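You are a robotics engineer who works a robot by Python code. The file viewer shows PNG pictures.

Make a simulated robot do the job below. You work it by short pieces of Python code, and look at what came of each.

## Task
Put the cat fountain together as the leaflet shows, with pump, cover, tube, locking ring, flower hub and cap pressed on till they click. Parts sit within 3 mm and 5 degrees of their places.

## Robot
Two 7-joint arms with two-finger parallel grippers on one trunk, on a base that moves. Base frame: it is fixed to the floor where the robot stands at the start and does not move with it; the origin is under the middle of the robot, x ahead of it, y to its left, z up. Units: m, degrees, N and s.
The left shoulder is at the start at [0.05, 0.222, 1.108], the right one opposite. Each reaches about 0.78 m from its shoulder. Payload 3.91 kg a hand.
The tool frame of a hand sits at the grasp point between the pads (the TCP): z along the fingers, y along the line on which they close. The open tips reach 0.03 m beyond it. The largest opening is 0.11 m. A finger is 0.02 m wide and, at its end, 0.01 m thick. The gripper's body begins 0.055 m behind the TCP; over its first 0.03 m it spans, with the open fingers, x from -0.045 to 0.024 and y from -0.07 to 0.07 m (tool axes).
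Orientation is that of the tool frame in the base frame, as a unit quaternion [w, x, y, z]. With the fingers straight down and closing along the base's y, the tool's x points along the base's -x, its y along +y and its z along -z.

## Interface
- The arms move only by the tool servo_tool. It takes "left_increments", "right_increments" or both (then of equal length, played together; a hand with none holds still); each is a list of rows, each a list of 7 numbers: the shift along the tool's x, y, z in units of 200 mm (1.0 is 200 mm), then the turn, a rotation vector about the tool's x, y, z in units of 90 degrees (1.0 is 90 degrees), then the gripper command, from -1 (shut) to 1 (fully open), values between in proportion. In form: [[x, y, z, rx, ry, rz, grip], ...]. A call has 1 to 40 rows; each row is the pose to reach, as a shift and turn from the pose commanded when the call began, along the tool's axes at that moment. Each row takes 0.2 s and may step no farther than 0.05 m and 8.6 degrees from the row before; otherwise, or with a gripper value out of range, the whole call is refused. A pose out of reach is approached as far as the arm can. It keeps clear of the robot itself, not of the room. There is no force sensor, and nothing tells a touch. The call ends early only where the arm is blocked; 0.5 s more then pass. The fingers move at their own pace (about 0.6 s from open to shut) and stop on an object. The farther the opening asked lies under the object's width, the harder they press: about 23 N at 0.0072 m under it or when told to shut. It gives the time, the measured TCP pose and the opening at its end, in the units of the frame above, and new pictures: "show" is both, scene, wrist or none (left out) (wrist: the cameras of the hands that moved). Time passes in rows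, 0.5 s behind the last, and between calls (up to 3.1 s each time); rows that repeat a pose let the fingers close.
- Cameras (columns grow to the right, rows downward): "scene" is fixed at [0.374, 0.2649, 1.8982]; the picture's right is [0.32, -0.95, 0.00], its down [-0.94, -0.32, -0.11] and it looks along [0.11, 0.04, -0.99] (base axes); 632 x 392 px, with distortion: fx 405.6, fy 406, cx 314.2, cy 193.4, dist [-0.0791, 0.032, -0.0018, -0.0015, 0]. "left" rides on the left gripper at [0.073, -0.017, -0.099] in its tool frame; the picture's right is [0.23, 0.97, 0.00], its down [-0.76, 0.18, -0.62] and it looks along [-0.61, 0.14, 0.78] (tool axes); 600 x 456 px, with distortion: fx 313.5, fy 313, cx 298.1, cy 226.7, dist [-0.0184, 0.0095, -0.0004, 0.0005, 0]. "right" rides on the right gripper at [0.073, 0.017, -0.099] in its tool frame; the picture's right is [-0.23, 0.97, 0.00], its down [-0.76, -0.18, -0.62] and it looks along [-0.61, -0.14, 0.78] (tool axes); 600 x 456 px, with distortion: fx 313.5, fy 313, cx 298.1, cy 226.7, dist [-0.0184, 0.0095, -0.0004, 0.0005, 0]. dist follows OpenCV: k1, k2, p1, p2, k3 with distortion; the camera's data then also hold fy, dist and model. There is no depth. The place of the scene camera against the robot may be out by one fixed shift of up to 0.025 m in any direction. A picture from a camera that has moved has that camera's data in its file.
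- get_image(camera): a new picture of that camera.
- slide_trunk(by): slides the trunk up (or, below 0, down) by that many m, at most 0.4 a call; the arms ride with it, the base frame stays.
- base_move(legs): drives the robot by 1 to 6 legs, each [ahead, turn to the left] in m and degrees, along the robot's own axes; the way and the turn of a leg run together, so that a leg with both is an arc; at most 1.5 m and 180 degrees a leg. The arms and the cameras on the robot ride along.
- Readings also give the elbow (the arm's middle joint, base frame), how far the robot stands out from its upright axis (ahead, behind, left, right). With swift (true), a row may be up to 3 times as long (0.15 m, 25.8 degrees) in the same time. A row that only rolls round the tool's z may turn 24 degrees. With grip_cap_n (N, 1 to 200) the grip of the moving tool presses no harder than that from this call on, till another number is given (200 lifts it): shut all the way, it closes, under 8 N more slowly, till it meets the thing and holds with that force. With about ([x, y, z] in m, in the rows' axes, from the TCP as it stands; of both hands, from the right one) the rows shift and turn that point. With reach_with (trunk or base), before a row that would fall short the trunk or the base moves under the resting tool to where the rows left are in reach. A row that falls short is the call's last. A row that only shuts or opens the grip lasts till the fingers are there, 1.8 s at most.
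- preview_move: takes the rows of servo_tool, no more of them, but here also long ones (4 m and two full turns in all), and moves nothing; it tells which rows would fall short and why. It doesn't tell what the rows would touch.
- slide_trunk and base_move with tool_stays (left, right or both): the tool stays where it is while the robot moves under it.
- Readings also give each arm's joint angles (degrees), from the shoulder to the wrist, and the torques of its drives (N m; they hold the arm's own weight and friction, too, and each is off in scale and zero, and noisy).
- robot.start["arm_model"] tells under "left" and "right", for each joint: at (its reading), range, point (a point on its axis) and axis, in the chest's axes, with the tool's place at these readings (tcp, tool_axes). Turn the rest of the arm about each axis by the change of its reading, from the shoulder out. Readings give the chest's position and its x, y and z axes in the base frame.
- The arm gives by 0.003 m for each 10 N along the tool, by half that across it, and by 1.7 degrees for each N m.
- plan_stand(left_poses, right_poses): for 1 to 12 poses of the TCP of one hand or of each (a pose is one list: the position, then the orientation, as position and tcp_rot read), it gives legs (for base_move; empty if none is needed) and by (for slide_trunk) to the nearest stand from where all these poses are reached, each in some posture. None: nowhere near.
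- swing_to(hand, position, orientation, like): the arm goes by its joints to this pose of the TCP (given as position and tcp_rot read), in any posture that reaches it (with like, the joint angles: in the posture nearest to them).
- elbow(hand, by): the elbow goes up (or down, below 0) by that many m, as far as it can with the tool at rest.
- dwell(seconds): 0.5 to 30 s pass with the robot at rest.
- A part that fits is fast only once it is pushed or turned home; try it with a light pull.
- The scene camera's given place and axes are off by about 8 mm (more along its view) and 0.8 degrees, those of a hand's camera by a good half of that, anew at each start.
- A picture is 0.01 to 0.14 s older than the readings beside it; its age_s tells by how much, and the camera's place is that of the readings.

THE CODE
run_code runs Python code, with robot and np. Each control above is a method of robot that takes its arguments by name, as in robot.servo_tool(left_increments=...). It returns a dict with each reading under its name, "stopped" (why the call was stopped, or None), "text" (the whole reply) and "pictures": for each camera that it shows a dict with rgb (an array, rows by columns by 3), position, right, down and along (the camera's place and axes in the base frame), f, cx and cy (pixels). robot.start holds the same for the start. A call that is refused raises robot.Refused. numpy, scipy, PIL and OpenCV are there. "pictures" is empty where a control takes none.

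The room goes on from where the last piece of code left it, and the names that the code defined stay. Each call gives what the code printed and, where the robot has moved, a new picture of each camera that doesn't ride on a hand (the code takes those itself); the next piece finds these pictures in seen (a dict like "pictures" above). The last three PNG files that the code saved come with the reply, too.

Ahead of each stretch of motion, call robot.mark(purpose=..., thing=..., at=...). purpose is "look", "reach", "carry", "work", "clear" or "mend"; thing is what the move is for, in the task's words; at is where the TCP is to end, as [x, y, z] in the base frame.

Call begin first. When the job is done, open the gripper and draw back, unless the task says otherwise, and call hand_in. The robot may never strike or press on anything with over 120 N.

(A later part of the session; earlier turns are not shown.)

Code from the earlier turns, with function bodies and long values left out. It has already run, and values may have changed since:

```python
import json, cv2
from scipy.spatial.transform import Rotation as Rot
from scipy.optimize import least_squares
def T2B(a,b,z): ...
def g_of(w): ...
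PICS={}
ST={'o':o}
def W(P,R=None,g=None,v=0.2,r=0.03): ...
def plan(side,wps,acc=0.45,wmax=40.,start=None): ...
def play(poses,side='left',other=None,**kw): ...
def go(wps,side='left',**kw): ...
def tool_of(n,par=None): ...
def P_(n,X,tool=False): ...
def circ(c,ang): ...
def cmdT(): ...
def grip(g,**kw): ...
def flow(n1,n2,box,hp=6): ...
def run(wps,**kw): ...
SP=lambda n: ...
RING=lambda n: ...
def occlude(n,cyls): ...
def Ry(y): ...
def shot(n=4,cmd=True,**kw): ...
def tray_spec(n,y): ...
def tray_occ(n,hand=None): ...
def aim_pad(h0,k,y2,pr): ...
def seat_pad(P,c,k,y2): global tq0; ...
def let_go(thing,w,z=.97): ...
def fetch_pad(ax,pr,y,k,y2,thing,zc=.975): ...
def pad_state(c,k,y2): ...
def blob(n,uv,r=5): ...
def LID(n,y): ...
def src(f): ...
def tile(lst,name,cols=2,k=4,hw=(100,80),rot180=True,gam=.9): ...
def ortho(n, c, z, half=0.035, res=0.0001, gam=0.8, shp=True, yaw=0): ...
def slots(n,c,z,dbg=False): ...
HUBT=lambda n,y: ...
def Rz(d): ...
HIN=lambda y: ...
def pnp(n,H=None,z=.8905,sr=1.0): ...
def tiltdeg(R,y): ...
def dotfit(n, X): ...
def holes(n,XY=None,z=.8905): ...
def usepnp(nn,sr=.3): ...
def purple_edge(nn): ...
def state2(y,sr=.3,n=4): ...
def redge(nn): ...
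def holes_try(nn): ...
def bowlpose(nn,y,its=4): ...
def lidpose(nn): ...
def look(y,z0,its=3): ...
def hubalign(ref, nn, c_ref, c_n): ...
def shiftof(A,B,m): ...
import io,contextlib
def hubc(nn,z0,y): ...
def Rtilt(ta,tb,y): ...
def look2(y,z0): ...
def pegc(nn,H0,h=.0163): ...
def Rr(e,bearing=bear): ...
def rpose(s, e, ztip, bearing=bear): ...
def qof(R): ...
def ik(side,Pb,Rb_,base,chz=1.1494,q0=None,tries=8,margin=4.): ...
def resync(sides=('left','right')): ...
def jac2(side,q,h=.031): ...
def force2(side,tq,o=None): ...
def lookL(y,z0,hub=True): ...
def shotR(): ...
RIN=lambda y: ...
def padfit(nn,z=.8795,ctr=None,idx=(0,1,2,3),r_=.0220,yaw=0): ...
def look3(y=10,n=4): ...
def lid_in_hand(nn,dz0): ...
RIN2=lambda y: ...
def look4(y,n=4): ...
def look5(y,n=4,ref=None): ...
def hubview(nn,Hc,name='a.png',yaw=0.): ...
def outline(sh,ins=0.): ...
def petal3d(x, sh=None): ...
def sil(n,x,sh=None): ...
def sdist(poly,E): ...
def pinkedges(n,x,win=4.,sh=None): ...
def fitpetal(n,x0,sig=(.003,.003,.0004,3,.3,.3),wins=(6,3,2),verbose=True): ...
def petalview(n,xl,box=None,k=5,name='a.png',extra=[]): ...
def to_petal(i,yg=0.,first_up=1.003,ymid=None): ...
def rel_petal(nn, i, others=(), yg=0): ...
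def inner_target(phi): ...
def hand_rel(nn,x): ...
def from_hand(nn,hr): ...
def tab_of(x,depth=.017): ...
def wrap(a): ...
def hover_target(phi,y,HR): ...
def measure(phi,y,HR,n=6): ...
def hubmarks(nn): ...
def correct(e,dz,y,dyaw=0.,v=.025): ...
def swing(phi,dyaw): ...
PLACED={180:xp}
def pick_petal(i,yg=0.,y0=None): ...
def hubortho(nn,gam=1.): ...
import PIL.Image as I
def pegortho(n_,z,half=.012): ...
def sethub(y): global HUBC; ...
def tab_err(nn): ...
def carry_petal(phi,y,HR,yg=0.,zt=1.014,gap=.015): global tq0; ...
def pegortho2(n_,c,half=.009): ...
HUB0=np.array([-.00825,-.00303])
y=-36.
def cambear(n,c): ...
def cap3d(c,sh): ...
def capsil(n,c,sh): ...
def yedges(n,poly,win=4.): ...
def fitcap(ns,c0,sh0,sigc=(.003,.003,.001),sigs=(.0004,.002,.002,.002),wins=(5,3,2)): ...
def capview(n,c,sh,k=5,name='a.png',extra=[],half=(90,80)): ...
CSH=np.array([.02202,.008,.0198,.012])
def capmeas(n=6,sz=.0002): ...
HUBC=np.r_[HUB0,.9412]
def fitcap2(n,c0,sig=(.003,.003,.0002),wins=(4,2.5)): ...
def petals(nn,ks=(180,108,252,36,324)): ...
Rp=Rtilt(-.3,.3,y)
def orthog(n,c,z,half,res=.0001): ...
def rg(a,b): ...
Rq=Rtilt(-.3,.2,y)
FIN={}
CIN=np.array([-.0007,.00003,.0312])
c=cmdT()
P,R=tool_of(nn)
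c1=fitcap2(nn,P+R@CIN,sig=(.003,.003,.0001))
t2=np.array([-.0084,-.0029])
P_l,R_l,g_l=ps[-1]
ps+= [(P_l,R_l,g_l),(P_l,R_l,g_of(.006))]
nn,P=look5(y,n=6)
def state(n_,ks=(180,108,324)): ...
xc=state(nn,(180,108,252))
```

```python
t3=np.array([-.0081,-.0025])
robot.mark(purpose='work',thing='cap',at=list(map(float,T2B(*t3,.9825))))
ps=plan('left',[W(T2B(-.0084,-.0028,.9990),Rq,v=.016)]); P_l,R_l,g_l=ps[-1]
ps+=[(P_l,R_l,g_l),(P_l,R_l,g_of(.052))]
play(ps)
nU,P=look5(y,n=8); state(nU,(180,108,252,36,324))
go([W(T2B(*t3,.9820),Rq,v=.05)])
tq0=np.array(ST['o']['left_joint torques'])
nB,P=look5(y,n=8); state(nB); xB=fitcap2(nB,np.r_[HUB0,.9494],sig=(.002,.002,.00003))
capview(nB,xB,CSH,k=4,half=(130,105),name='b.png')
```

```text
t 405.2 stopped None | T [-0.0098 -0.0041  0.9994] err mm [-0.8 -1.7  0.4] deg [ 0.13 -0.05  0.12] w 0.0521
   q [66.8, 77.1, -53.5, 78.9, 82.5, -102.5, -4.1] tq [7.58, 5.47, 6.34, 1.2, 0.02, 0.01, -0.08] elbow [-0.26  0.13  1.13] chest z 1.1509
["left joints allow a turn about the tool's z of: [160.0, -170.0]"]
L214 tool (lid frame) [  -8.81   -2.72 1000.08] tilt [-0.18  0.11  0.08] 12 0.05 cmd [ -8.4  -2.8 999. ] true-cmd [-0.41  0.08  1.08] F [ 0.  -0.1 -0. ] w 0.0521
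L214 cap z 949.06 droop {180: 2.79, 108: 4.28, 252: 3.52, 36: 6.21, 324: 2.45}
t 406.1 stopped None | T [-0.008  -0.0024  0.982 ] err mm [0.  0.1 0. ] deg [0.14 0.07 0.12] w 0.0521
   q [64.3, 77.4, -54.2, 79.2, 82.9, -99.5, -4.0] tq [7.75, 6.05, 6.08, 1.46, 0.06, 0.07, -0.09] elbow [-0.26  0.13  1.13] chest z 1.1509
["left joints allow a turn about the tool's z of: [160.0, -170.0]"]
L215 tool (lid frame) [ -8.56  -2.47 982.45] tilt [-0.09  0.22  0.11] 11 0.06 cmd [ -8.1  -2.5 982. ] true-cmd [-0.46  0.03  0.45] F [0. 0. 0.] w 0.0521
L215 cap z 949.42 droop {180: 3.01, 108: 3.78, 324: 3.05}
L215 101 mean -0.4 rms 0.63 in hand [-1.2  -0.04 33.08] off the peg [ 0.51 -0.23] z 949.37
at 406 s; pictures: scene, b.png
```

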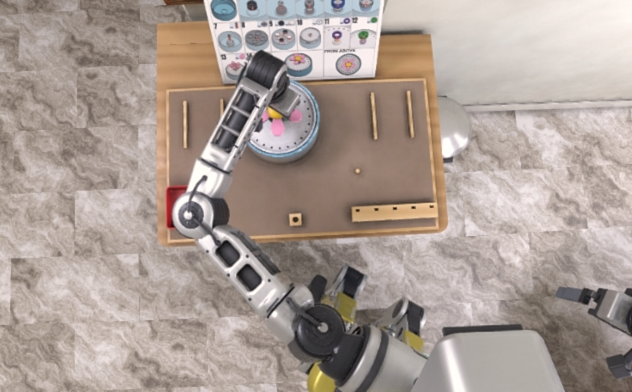

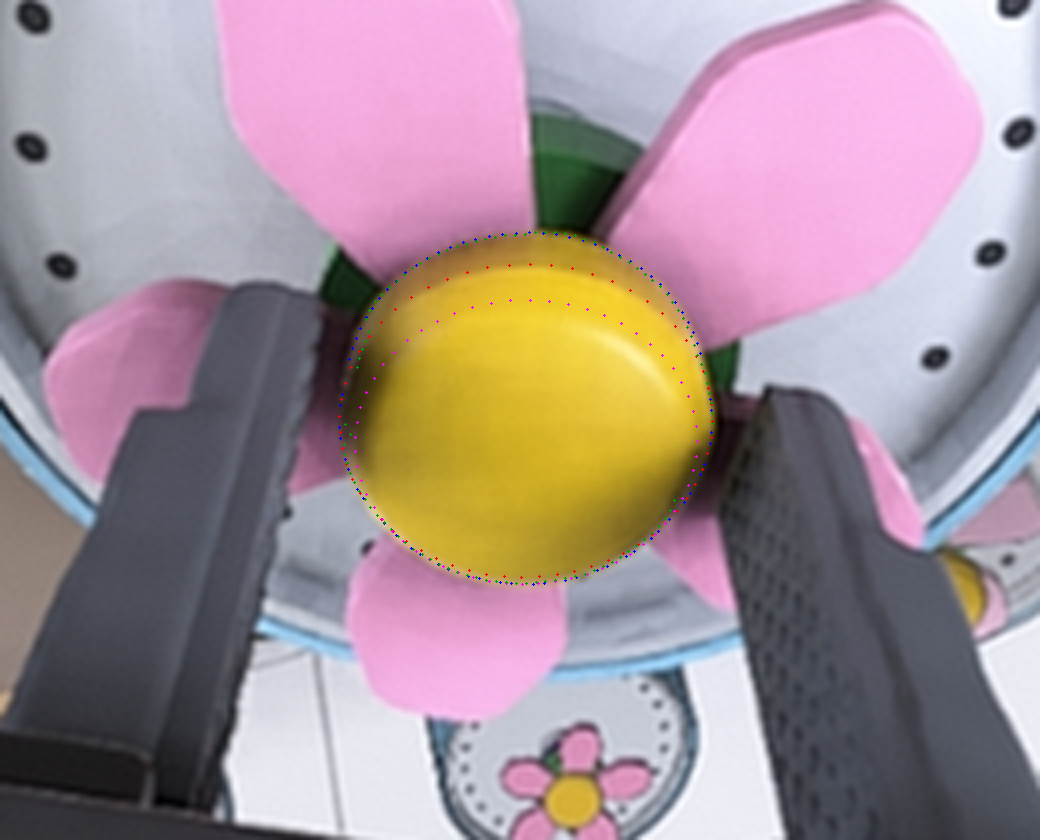

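```python
grip(-1,grip_cap_n=4)
nG,PG=look5(y,n=8); tqG=np.array(ST['o']['left_joint torques']); state(nG)
c=cmdT(); cG=c.copy(); zt=PG[2]+.00062
go([W(T2B(c[0],c[1],zt),Rq,v=.003)])
nP,PP=look5(y,n=8); print('pulled by',round((zt-c[2])*1e3,2),'hand rose mm',np.round((PP-PG)*1e3,2),'force',force2('left',tqG)); state(nP)
for nm,bx in (('cap',(285,160,365,235)),('petal108',(345,100,430,170)),('petal180',(240,70,330,150)),('holes left',(195,100,225,190))):
    print(nm,flow(nG,nP,bx))
```

```text
t 407.1 stopped None | T [-0.0075 -0.0025  0.9823] err mm [0.5 0.2 0.3] deg [0.14 0.07 0.12] w 0.0431
   q [64.4, 77.3, -54.2, 78.9, 82.8, -99.6, -4.1] tq [8.52, 5.03, 6.25, 0.83, -0.08, 0.04, -0.1] elbow [-0.26  0.13  1.13] chest z 1.1509
["left joints allow a turn about the tool's z of: [160.0, -170.0]"]
L216 tool (lid frame) [ -8.    -2.64 982.75] tilt [-0.08  0.22  0.09] 11 0.04 cmd [ -8.1  -2.5 982. ] true-cmd [ 0.1  -0.14  0.75] F [-0.4 -0.5 -0.5] w 0.0431
L216 cap z 949.41 droop {180: 2.51, 108: 3.77, 324: 2.97}
t 407.8 stopped None | T [-0.0075 -0.0025  0.9823] err mm [ 0.5  0.2 -1.1] deg [0.14 0.07 0.12] w 0.0431
   q [64.5, 77.3, -54.1, 79.0, 82.8, -99.7, -4.1] tq [9.31, 5.87, 6.93, 1.21, -0.06, 0.09, -0.05] elbow [-0.26  0.13  1.13] chest z 1.1508
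["left joints allow a turn about the tool's z of: [160.0, -170.0]"]
L217 tool (lid frame) [ -7.94  -2.65 982.76] tilt [-0.09  0.28  0.08] 11 0.04 cmd [ -8.1   -2.5  983.37] true-cmd [ 0.16 -0.15 -0.6 ] F [-0.4 -0.4 -3.1] w 0.0431
pulled by 1.37 hand rose mm [ 0.05 -0.01  0.02] force [-0.1  0.1 -2.5]
L217 cap z 949.42 droop {180: 2.12, 108: 3.75, 324: 2.9}
cap [0.02 0.02 1.  ]
petal108 [0.06 0.02 1.  ]
petal180 [ 0.03 -0.01  1.  ]
holes left [ 0.07 -0.02  1.  ]
at 408 s; pictures: scene
```

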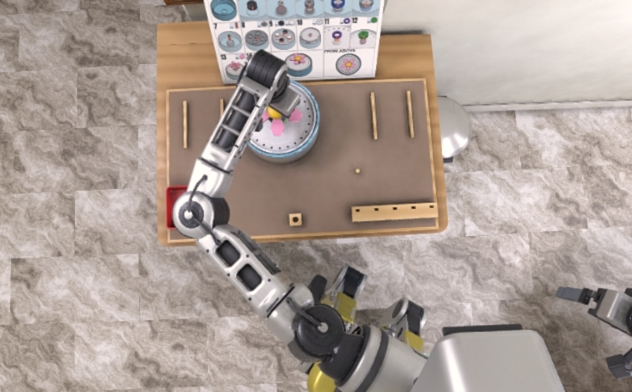

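```python
robot.mark(purpose='clear',thing='cap',at=list(map(float,T2B(-.20,.02,1.09))))
ps=plan('left',[W(T2B(cG[0],cG[1],cG[2]-.0001),Rq,v=.004)]); P_l,R_l,g_l=ps[-1]
ps+=[(P_l,R_l,g_l),(P_l,R_l,g_l),(P_l,R_l,g_of(.060))]
play(ps)
nR,PR=look5(y,n=8); xc=state(nR)
capview(nR,xc,CSH,k=4,half=(130,105),name='b.png')
```

```text
t 409.1 stopped None | T [-0.0075 -0.0024  0.9824] err mm [0.5 0.3 0.5] deg [0.14 0.07 0.12] w 0.0601
   q [64.4, 77.3, -54.1, 79.0, 82.8, -99.6, -4.1] tq [8.41, 5.68, 6.05, 1.26, 0.04, -0.03, -0.07] elbow [-0.26  0.13  1.13] chest z 1.1509
["left joints allow a turn about the tool's z of: [160.0, -170.0]"]
L218 tool (lid frame) [ -7.99  -2.61 982.86] tilt [-0.11  0.18  0.1 ] 12 0.05 cmd [ -8.1  -2.5 981.9] true-cmd [ 0.11 -0.11  0.96] F [ 0.3 -0.3 -0.7] w 0.0601
L218 cap z 949.41 droop {180: 2.46, 108: 4.03, 324: 2.69}
at 409 s; pictures: scene, b.png
```

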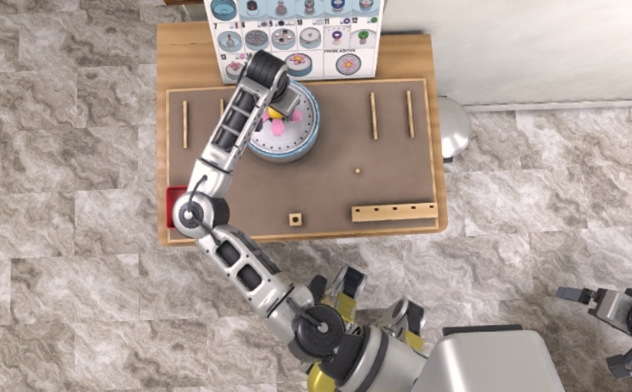

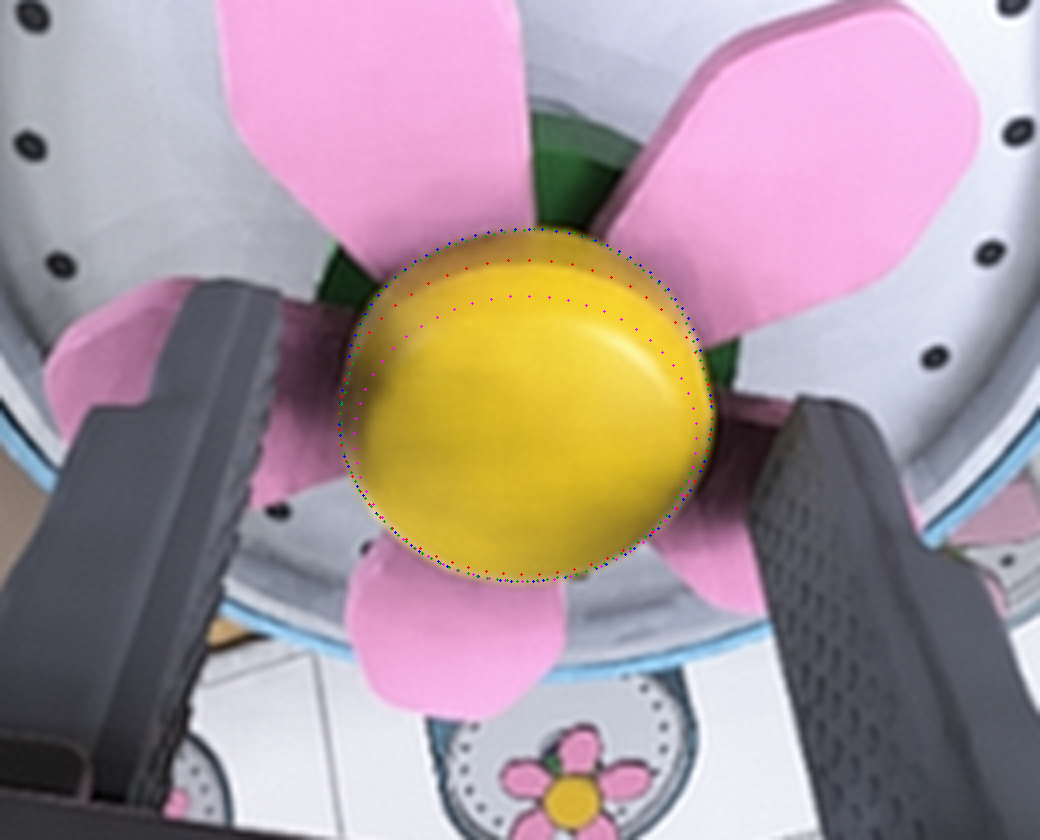

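```python
c=cmdT()
go([W(T2B(c[0],c[1],1.035),Ry(y),g_of(.10),v=.12)],grip_cap_n=200)
nF,PF=look5(y,n=10)
I.fromarray(cv2.resize(PICS[nF]['rgb'],None,fx=1.8,fy=1.8,interpolation=cv2.INTER_CUBIC)).save('a.png')
state(nF,(180,108,252,36,324))
for k in (180,108,252,36,324): FIN[k]=fitpetal(nF,PLACED[k],sig=(.0008,.0008,.0006,2,5,1.5),wins=(5,3,2))
petalview(nF,list(FIN.values()),box=(195,20,405,230),k=5,name='b.png')
```

```text
t 410.3 stopped None | T [-0.0079 -0.0021  1.0347] err mm [ 0.   0.5 -0.3] deg [ 0.33 -0.16  0.01] w 0.1003
   q [75.3, 76.2, -56.6, 77.8, 81.9, -107.7, -4.3] tq [8.6, 2.95, 6.28, 1.03, -0.1, -0.09, -0.1] elbow [-0.25  0.12  1.14] chest z 1.15
["left joints allow a turn about the tool's z of: [160.0, -170.0]"]
L219 tool (lid frame) [  -8.29   -2.44 1035.09] tilt [ 0.24 -0.53  0.08] 14 0.06 cmd [  -8.1   -2.5 1035. ] true-cmd [-0.19  0.06  0.09] F [ 0.1 -0.4 -0.7] w 0.1003
L219 cap z 948.89 droop {180: 4.28, 108: 4.44, 252: 3.56, 36: 4.08, 324: 4.55}
L219 petal [-23.6   -3.39 949.44] [179.97   4.28  -0.67] 78 mean 0.0 rms 0.25
L219 petal [-12.82  11.66 948.58] [107.33   4.44  -2.11] 68 mean -0.05 rms 0.25
L219 petal [-13.16 -18.41 948.93] [-106.78    3.56   -0.19] 53 mean -0.02 rms 0.15
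L219 petal [  4.95   5.99 949.57] [35.19  4.08 -0.2 ] 53 mean 0.01 rms 0.27
L219 petal [  4.82 -12.82 950.21] [-36.35   4.55  -0.26] 41 mean 0.06 rms 0.34
at 410 s; pictures: scene, a.png, b.png
```

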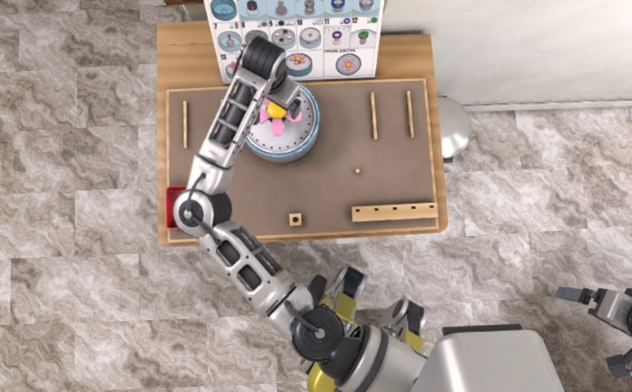

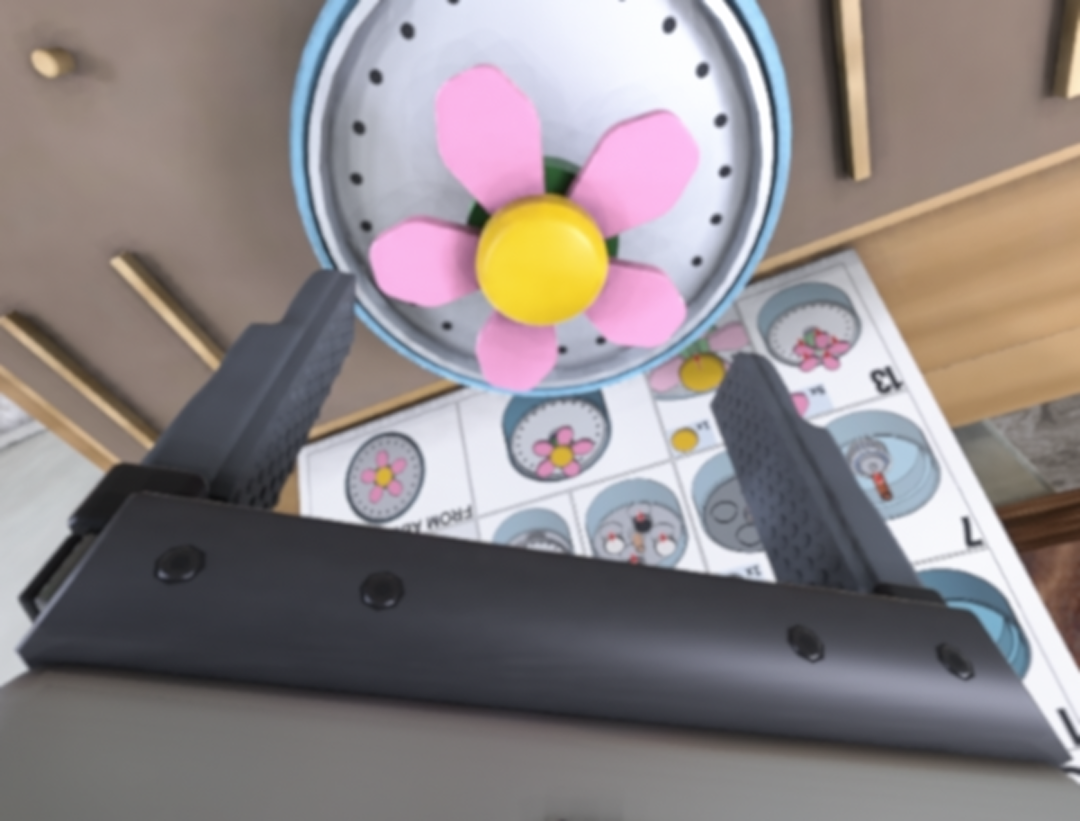

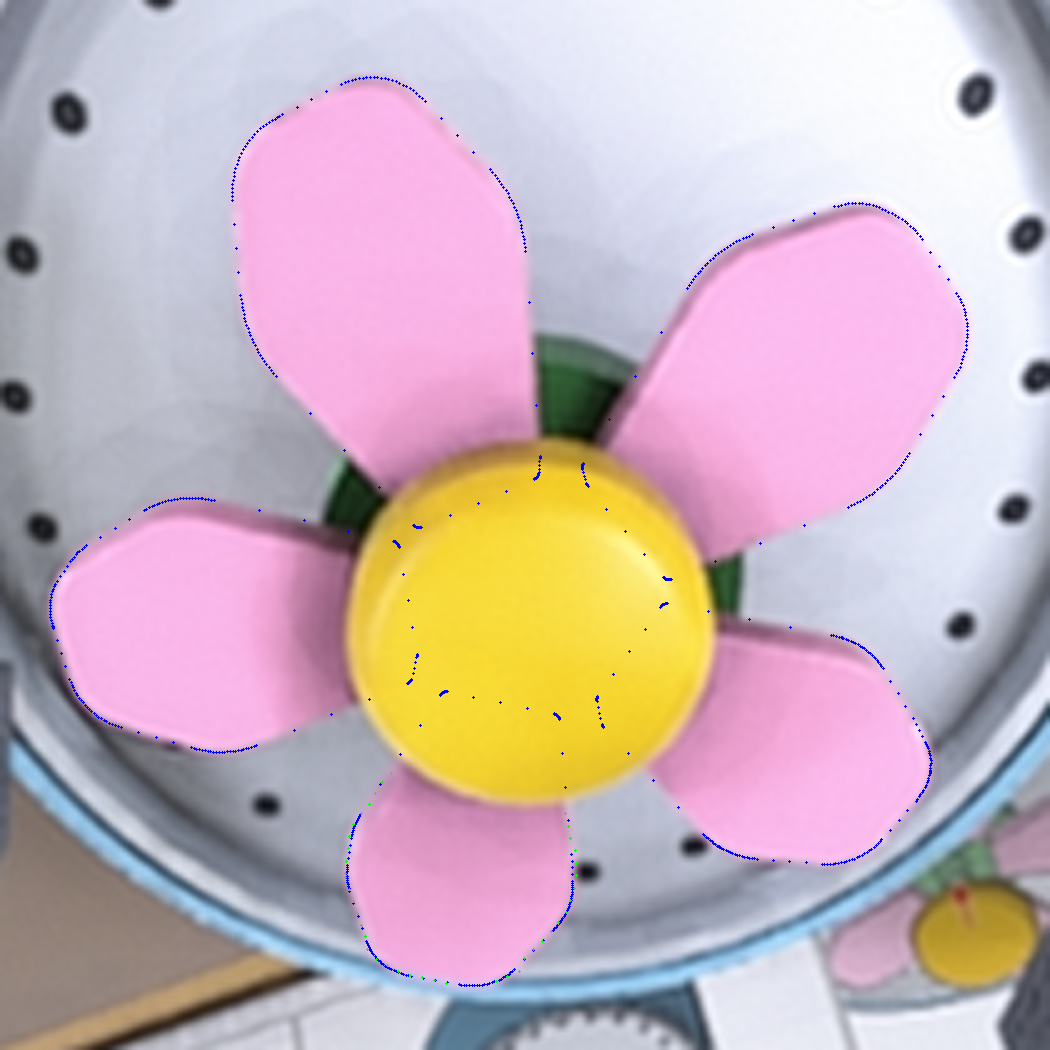

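```python
c=cmdT()
run([W(T2B(c[0]-.03,c[1]+.01,1.075),None,1.,v=.15,r=.03),W(T2B(-.20,.10,1.10),Ry(-20.),v=.18)])
nZ=shot(8,cmd=False)
I.fromarray(cv2.resize(PICS[nZ]['rgb'],None,fx=1.6,fy=1.6,interpolation=cv2.INTER_CUBIC)).save('a.png')
o=robot.get_image(camera='scene'); im=o['pictures']['scene']['rgb']
I.fromarray(cv2.resize(im[0:260,140:460],None,fx=3.5,fy=3.5,interpolation=cv2.INTER_CUBIC)).save('b.png')
# joint fit of each petal over the near and far views since the cap clicked
def jointpetal(k,ns):
    x0=np.array(FIN[k]); x=x0.copy(); sig=np.array([.001,.001,.001,3,6,3])
    for w_ in (3,2):
        Es=[pinkedges(n,x,w_) for n in ns]
        x=least_squares(lambda x:np.concatenate([sdist(sil(n,x),E)/.3/max(1,np.sqrt(len(E)/30)) for n,E in zip(ns,Es) if len(E)>5]+[(x-x0)/sig]),x,loss='soft_l1',x_scale=[.001]*3+[1]*3).x
    dR=Rot.from_euler('ZYX',[k,0,0],degrees=True).inv()*Rot.from_euler('ZYX',x[3:],degrees=True)
    u=np.array([np.cos(np.radians(k)),np.sin(np.radians(k))]); mid=x[:3]+Rot.from_euler('ZYX',x[3:],degrees=True).as_matrix()@np.array([.0225,0,0])
    print(k,'bearing, droop, roll',np.round(x[3:],1),'total turn',round(np.degrees(dR.magnitude()),1),'middle off mm',np.round((mid-np.r_[HUB0+.0375*u,.9492])*1e3,1))
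for k in (180,108,252,36,324): jointpetal(k,['L214','L215','L218','L219'])
```

```text
t 412.5 stopped None | T [-0.1989  0.0993  1.1006] err mm [ 1.3 -0.2  0.6] deg [ 0.46  0.01 -0.37] w 0.1092
   q [64.0, 124.5, -49.9, 113.8, 110.3, -100.0, 8.5] tq [-0.18, 5.45, 6.07, -1.67, 0.09, -0.02, -0.12] elbow [-0.46  0.22  1.23] chest z 1.154
["left joints allow a turn about the tool's z of: [180.0, -180.0]"]
180 bearing, droop, roll [180.1   2.8  -1.2] total turn 3.1 middle off mm [-0.1 -0.4 -0.8]
108 bearing, droop, roll [107.7   1.8   3.3] total turn 3.8 middle off mm [ 0.4  0.2 -0.3]
252 bearing, droop, roll [-108.3    0.8   -3.9] total turn 4.0 middle off mm [ 0.3 -0.5 -0.6]
36 bearing, droop, roll [33.   7.3 -1. ] total turn 7.9 middle off mm [ 1.5  0.4 -0.8]
324 bearing, droop, roll [-36.4   2.7   1.2] total turn 3.0 middle off mm [ 0.5 -0.8 -0.8]
at 412 s; pictures: scene, a.png, b.png
```

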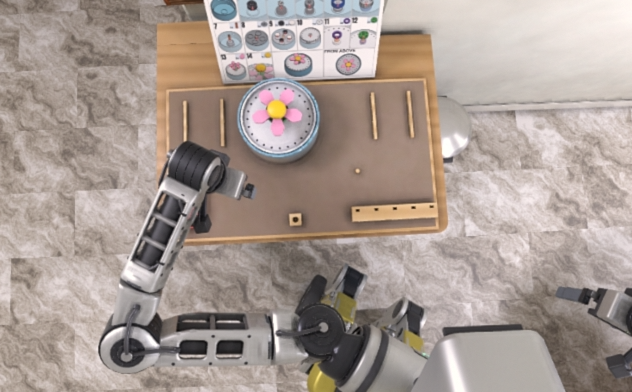

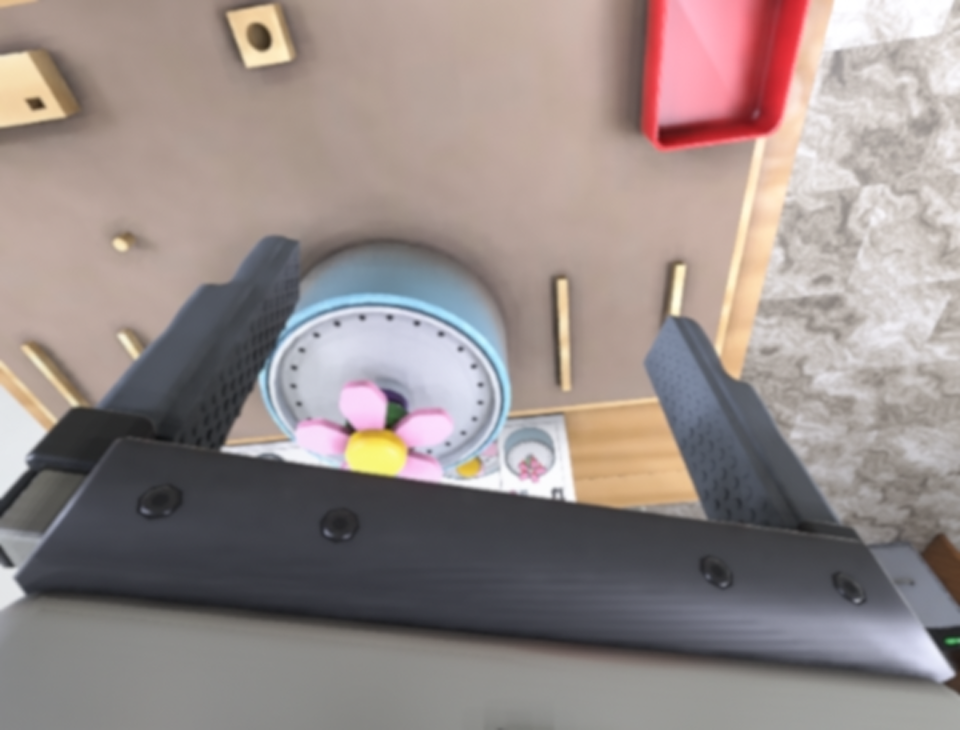

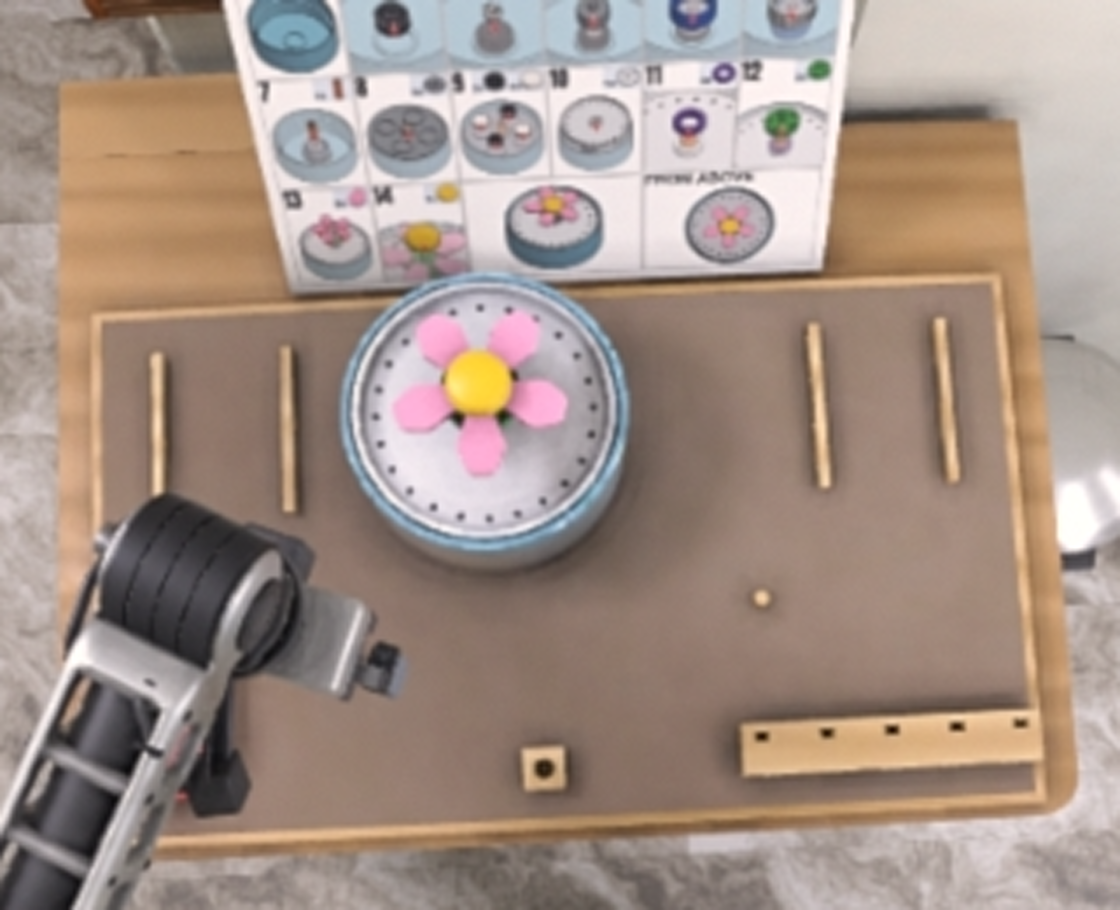

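```python
ims=[]
for n_ in ('L214','L215','L218','L219'):
    E=pinkedges(n_,FIN[36],3); m=sil(n_,FIN[36]).mean(0); x0_,y0_=int(m[0]-50),int(m[1]-45)
    im=cv2.resize(PICS[n_]['rgb'][y0_:y0_+90,x0_:x0_+100],None,fx=5,fy=5,interpolation=cv2.INTER_CUBIC).copy()
    for p in sil(n_,FIN[36]): cv2.circle(im,tuple(np.round((p-[x0_,y0_]+.5)*5).astype(int)),1,(0,0,255),-1)
    for p in E: cv2.circle(im,tuple(np.round((p-[x0_,y0_]+.5)*5).astype(int)),2,(0,200,0),-1)
    cv2.putText(im,n_,(5,20),0,.7,(255,0,0),2); ims.append(im)
    r=sdist(sil(n_,FIN[36]),E) if len(E) else np.zeros(1); print(n_,len(E),'residual px mean',round(r.mean(),2),'rms',round(r.std(),2))
I.fromarray(np.vstack([np.hstack(ims[:2]),np.hstack(ims[2:])])).save('a.png')
# same viewpoint, loose cap (L207) against clicked cap (L219); and the loose state from each petal's own near picture
for k in (180,108,252,36,324):
    with contextlib.redirect_stdout(io.StringIO()):
        a_=fitpetal('L207',PLACED[k],sig=(.0008,.0008,.0006,2,5,.5),wins=(5,3,2)); b_=fitpetal('L219',PLACED[k],sig=(.0008,.0008,.0006,2,5,.5),wins=(5,3,2))
    print(k,'loose, near',round(PLACED[k][4],1),'| far: loose',round(a_[4],1),'clicked',round(b_[4],1),'bearing off',round(wrap(b_[3]-k),1),'| near + change',round(PLACED[k][4]+b_[4]-a_[4],1))
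```

```text
L214 24 residual px mean -0.32 rms 0.28
L215 8 residual px mean -0.05 rms 0.29
L218 15 residual px mean 0.04 rms 0.47
L219 53 residual px mean 0.0 rms 0.27
180 loose, near 5.1 | far: loose 5.0 clicked 4.3 bearing off -0.0 | near + change 4.4
108 loose, near 6.1 | far: loose 6.8 clicked 4.5 bearing off -0.7 | near + change 3.8
252 loose, near 6.4 | far: loose 5.4 clicked 3.9 bearing off 1.3 | near + change 4.9
36 loose, near 5.1 | far: loose 6.3 clicked 4.0 bearing off -0.5 | near + change 2.8
324 loose, near 4.9 | far: loose 6.5 clicked 4.5 bearing off -0.4 | near + change 3.0
at 412 s; pictures: a.png
```

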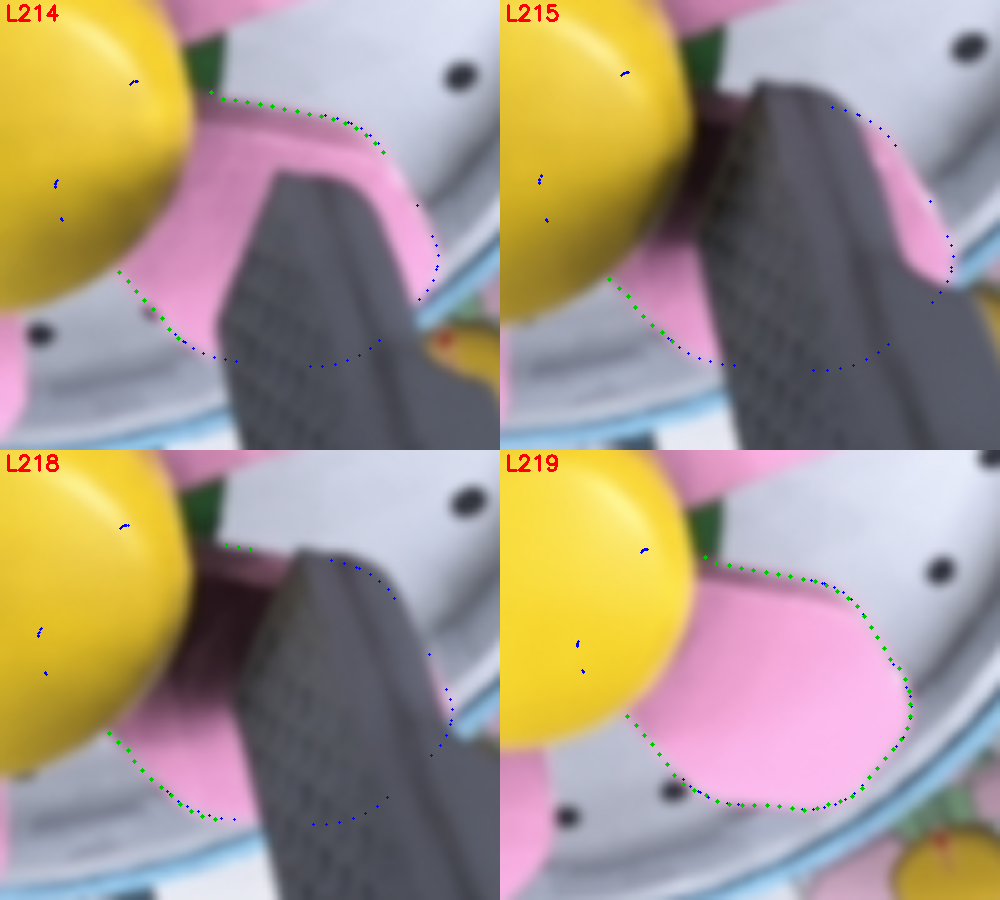

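Request:
hand_in()

```text
Handed in.
```

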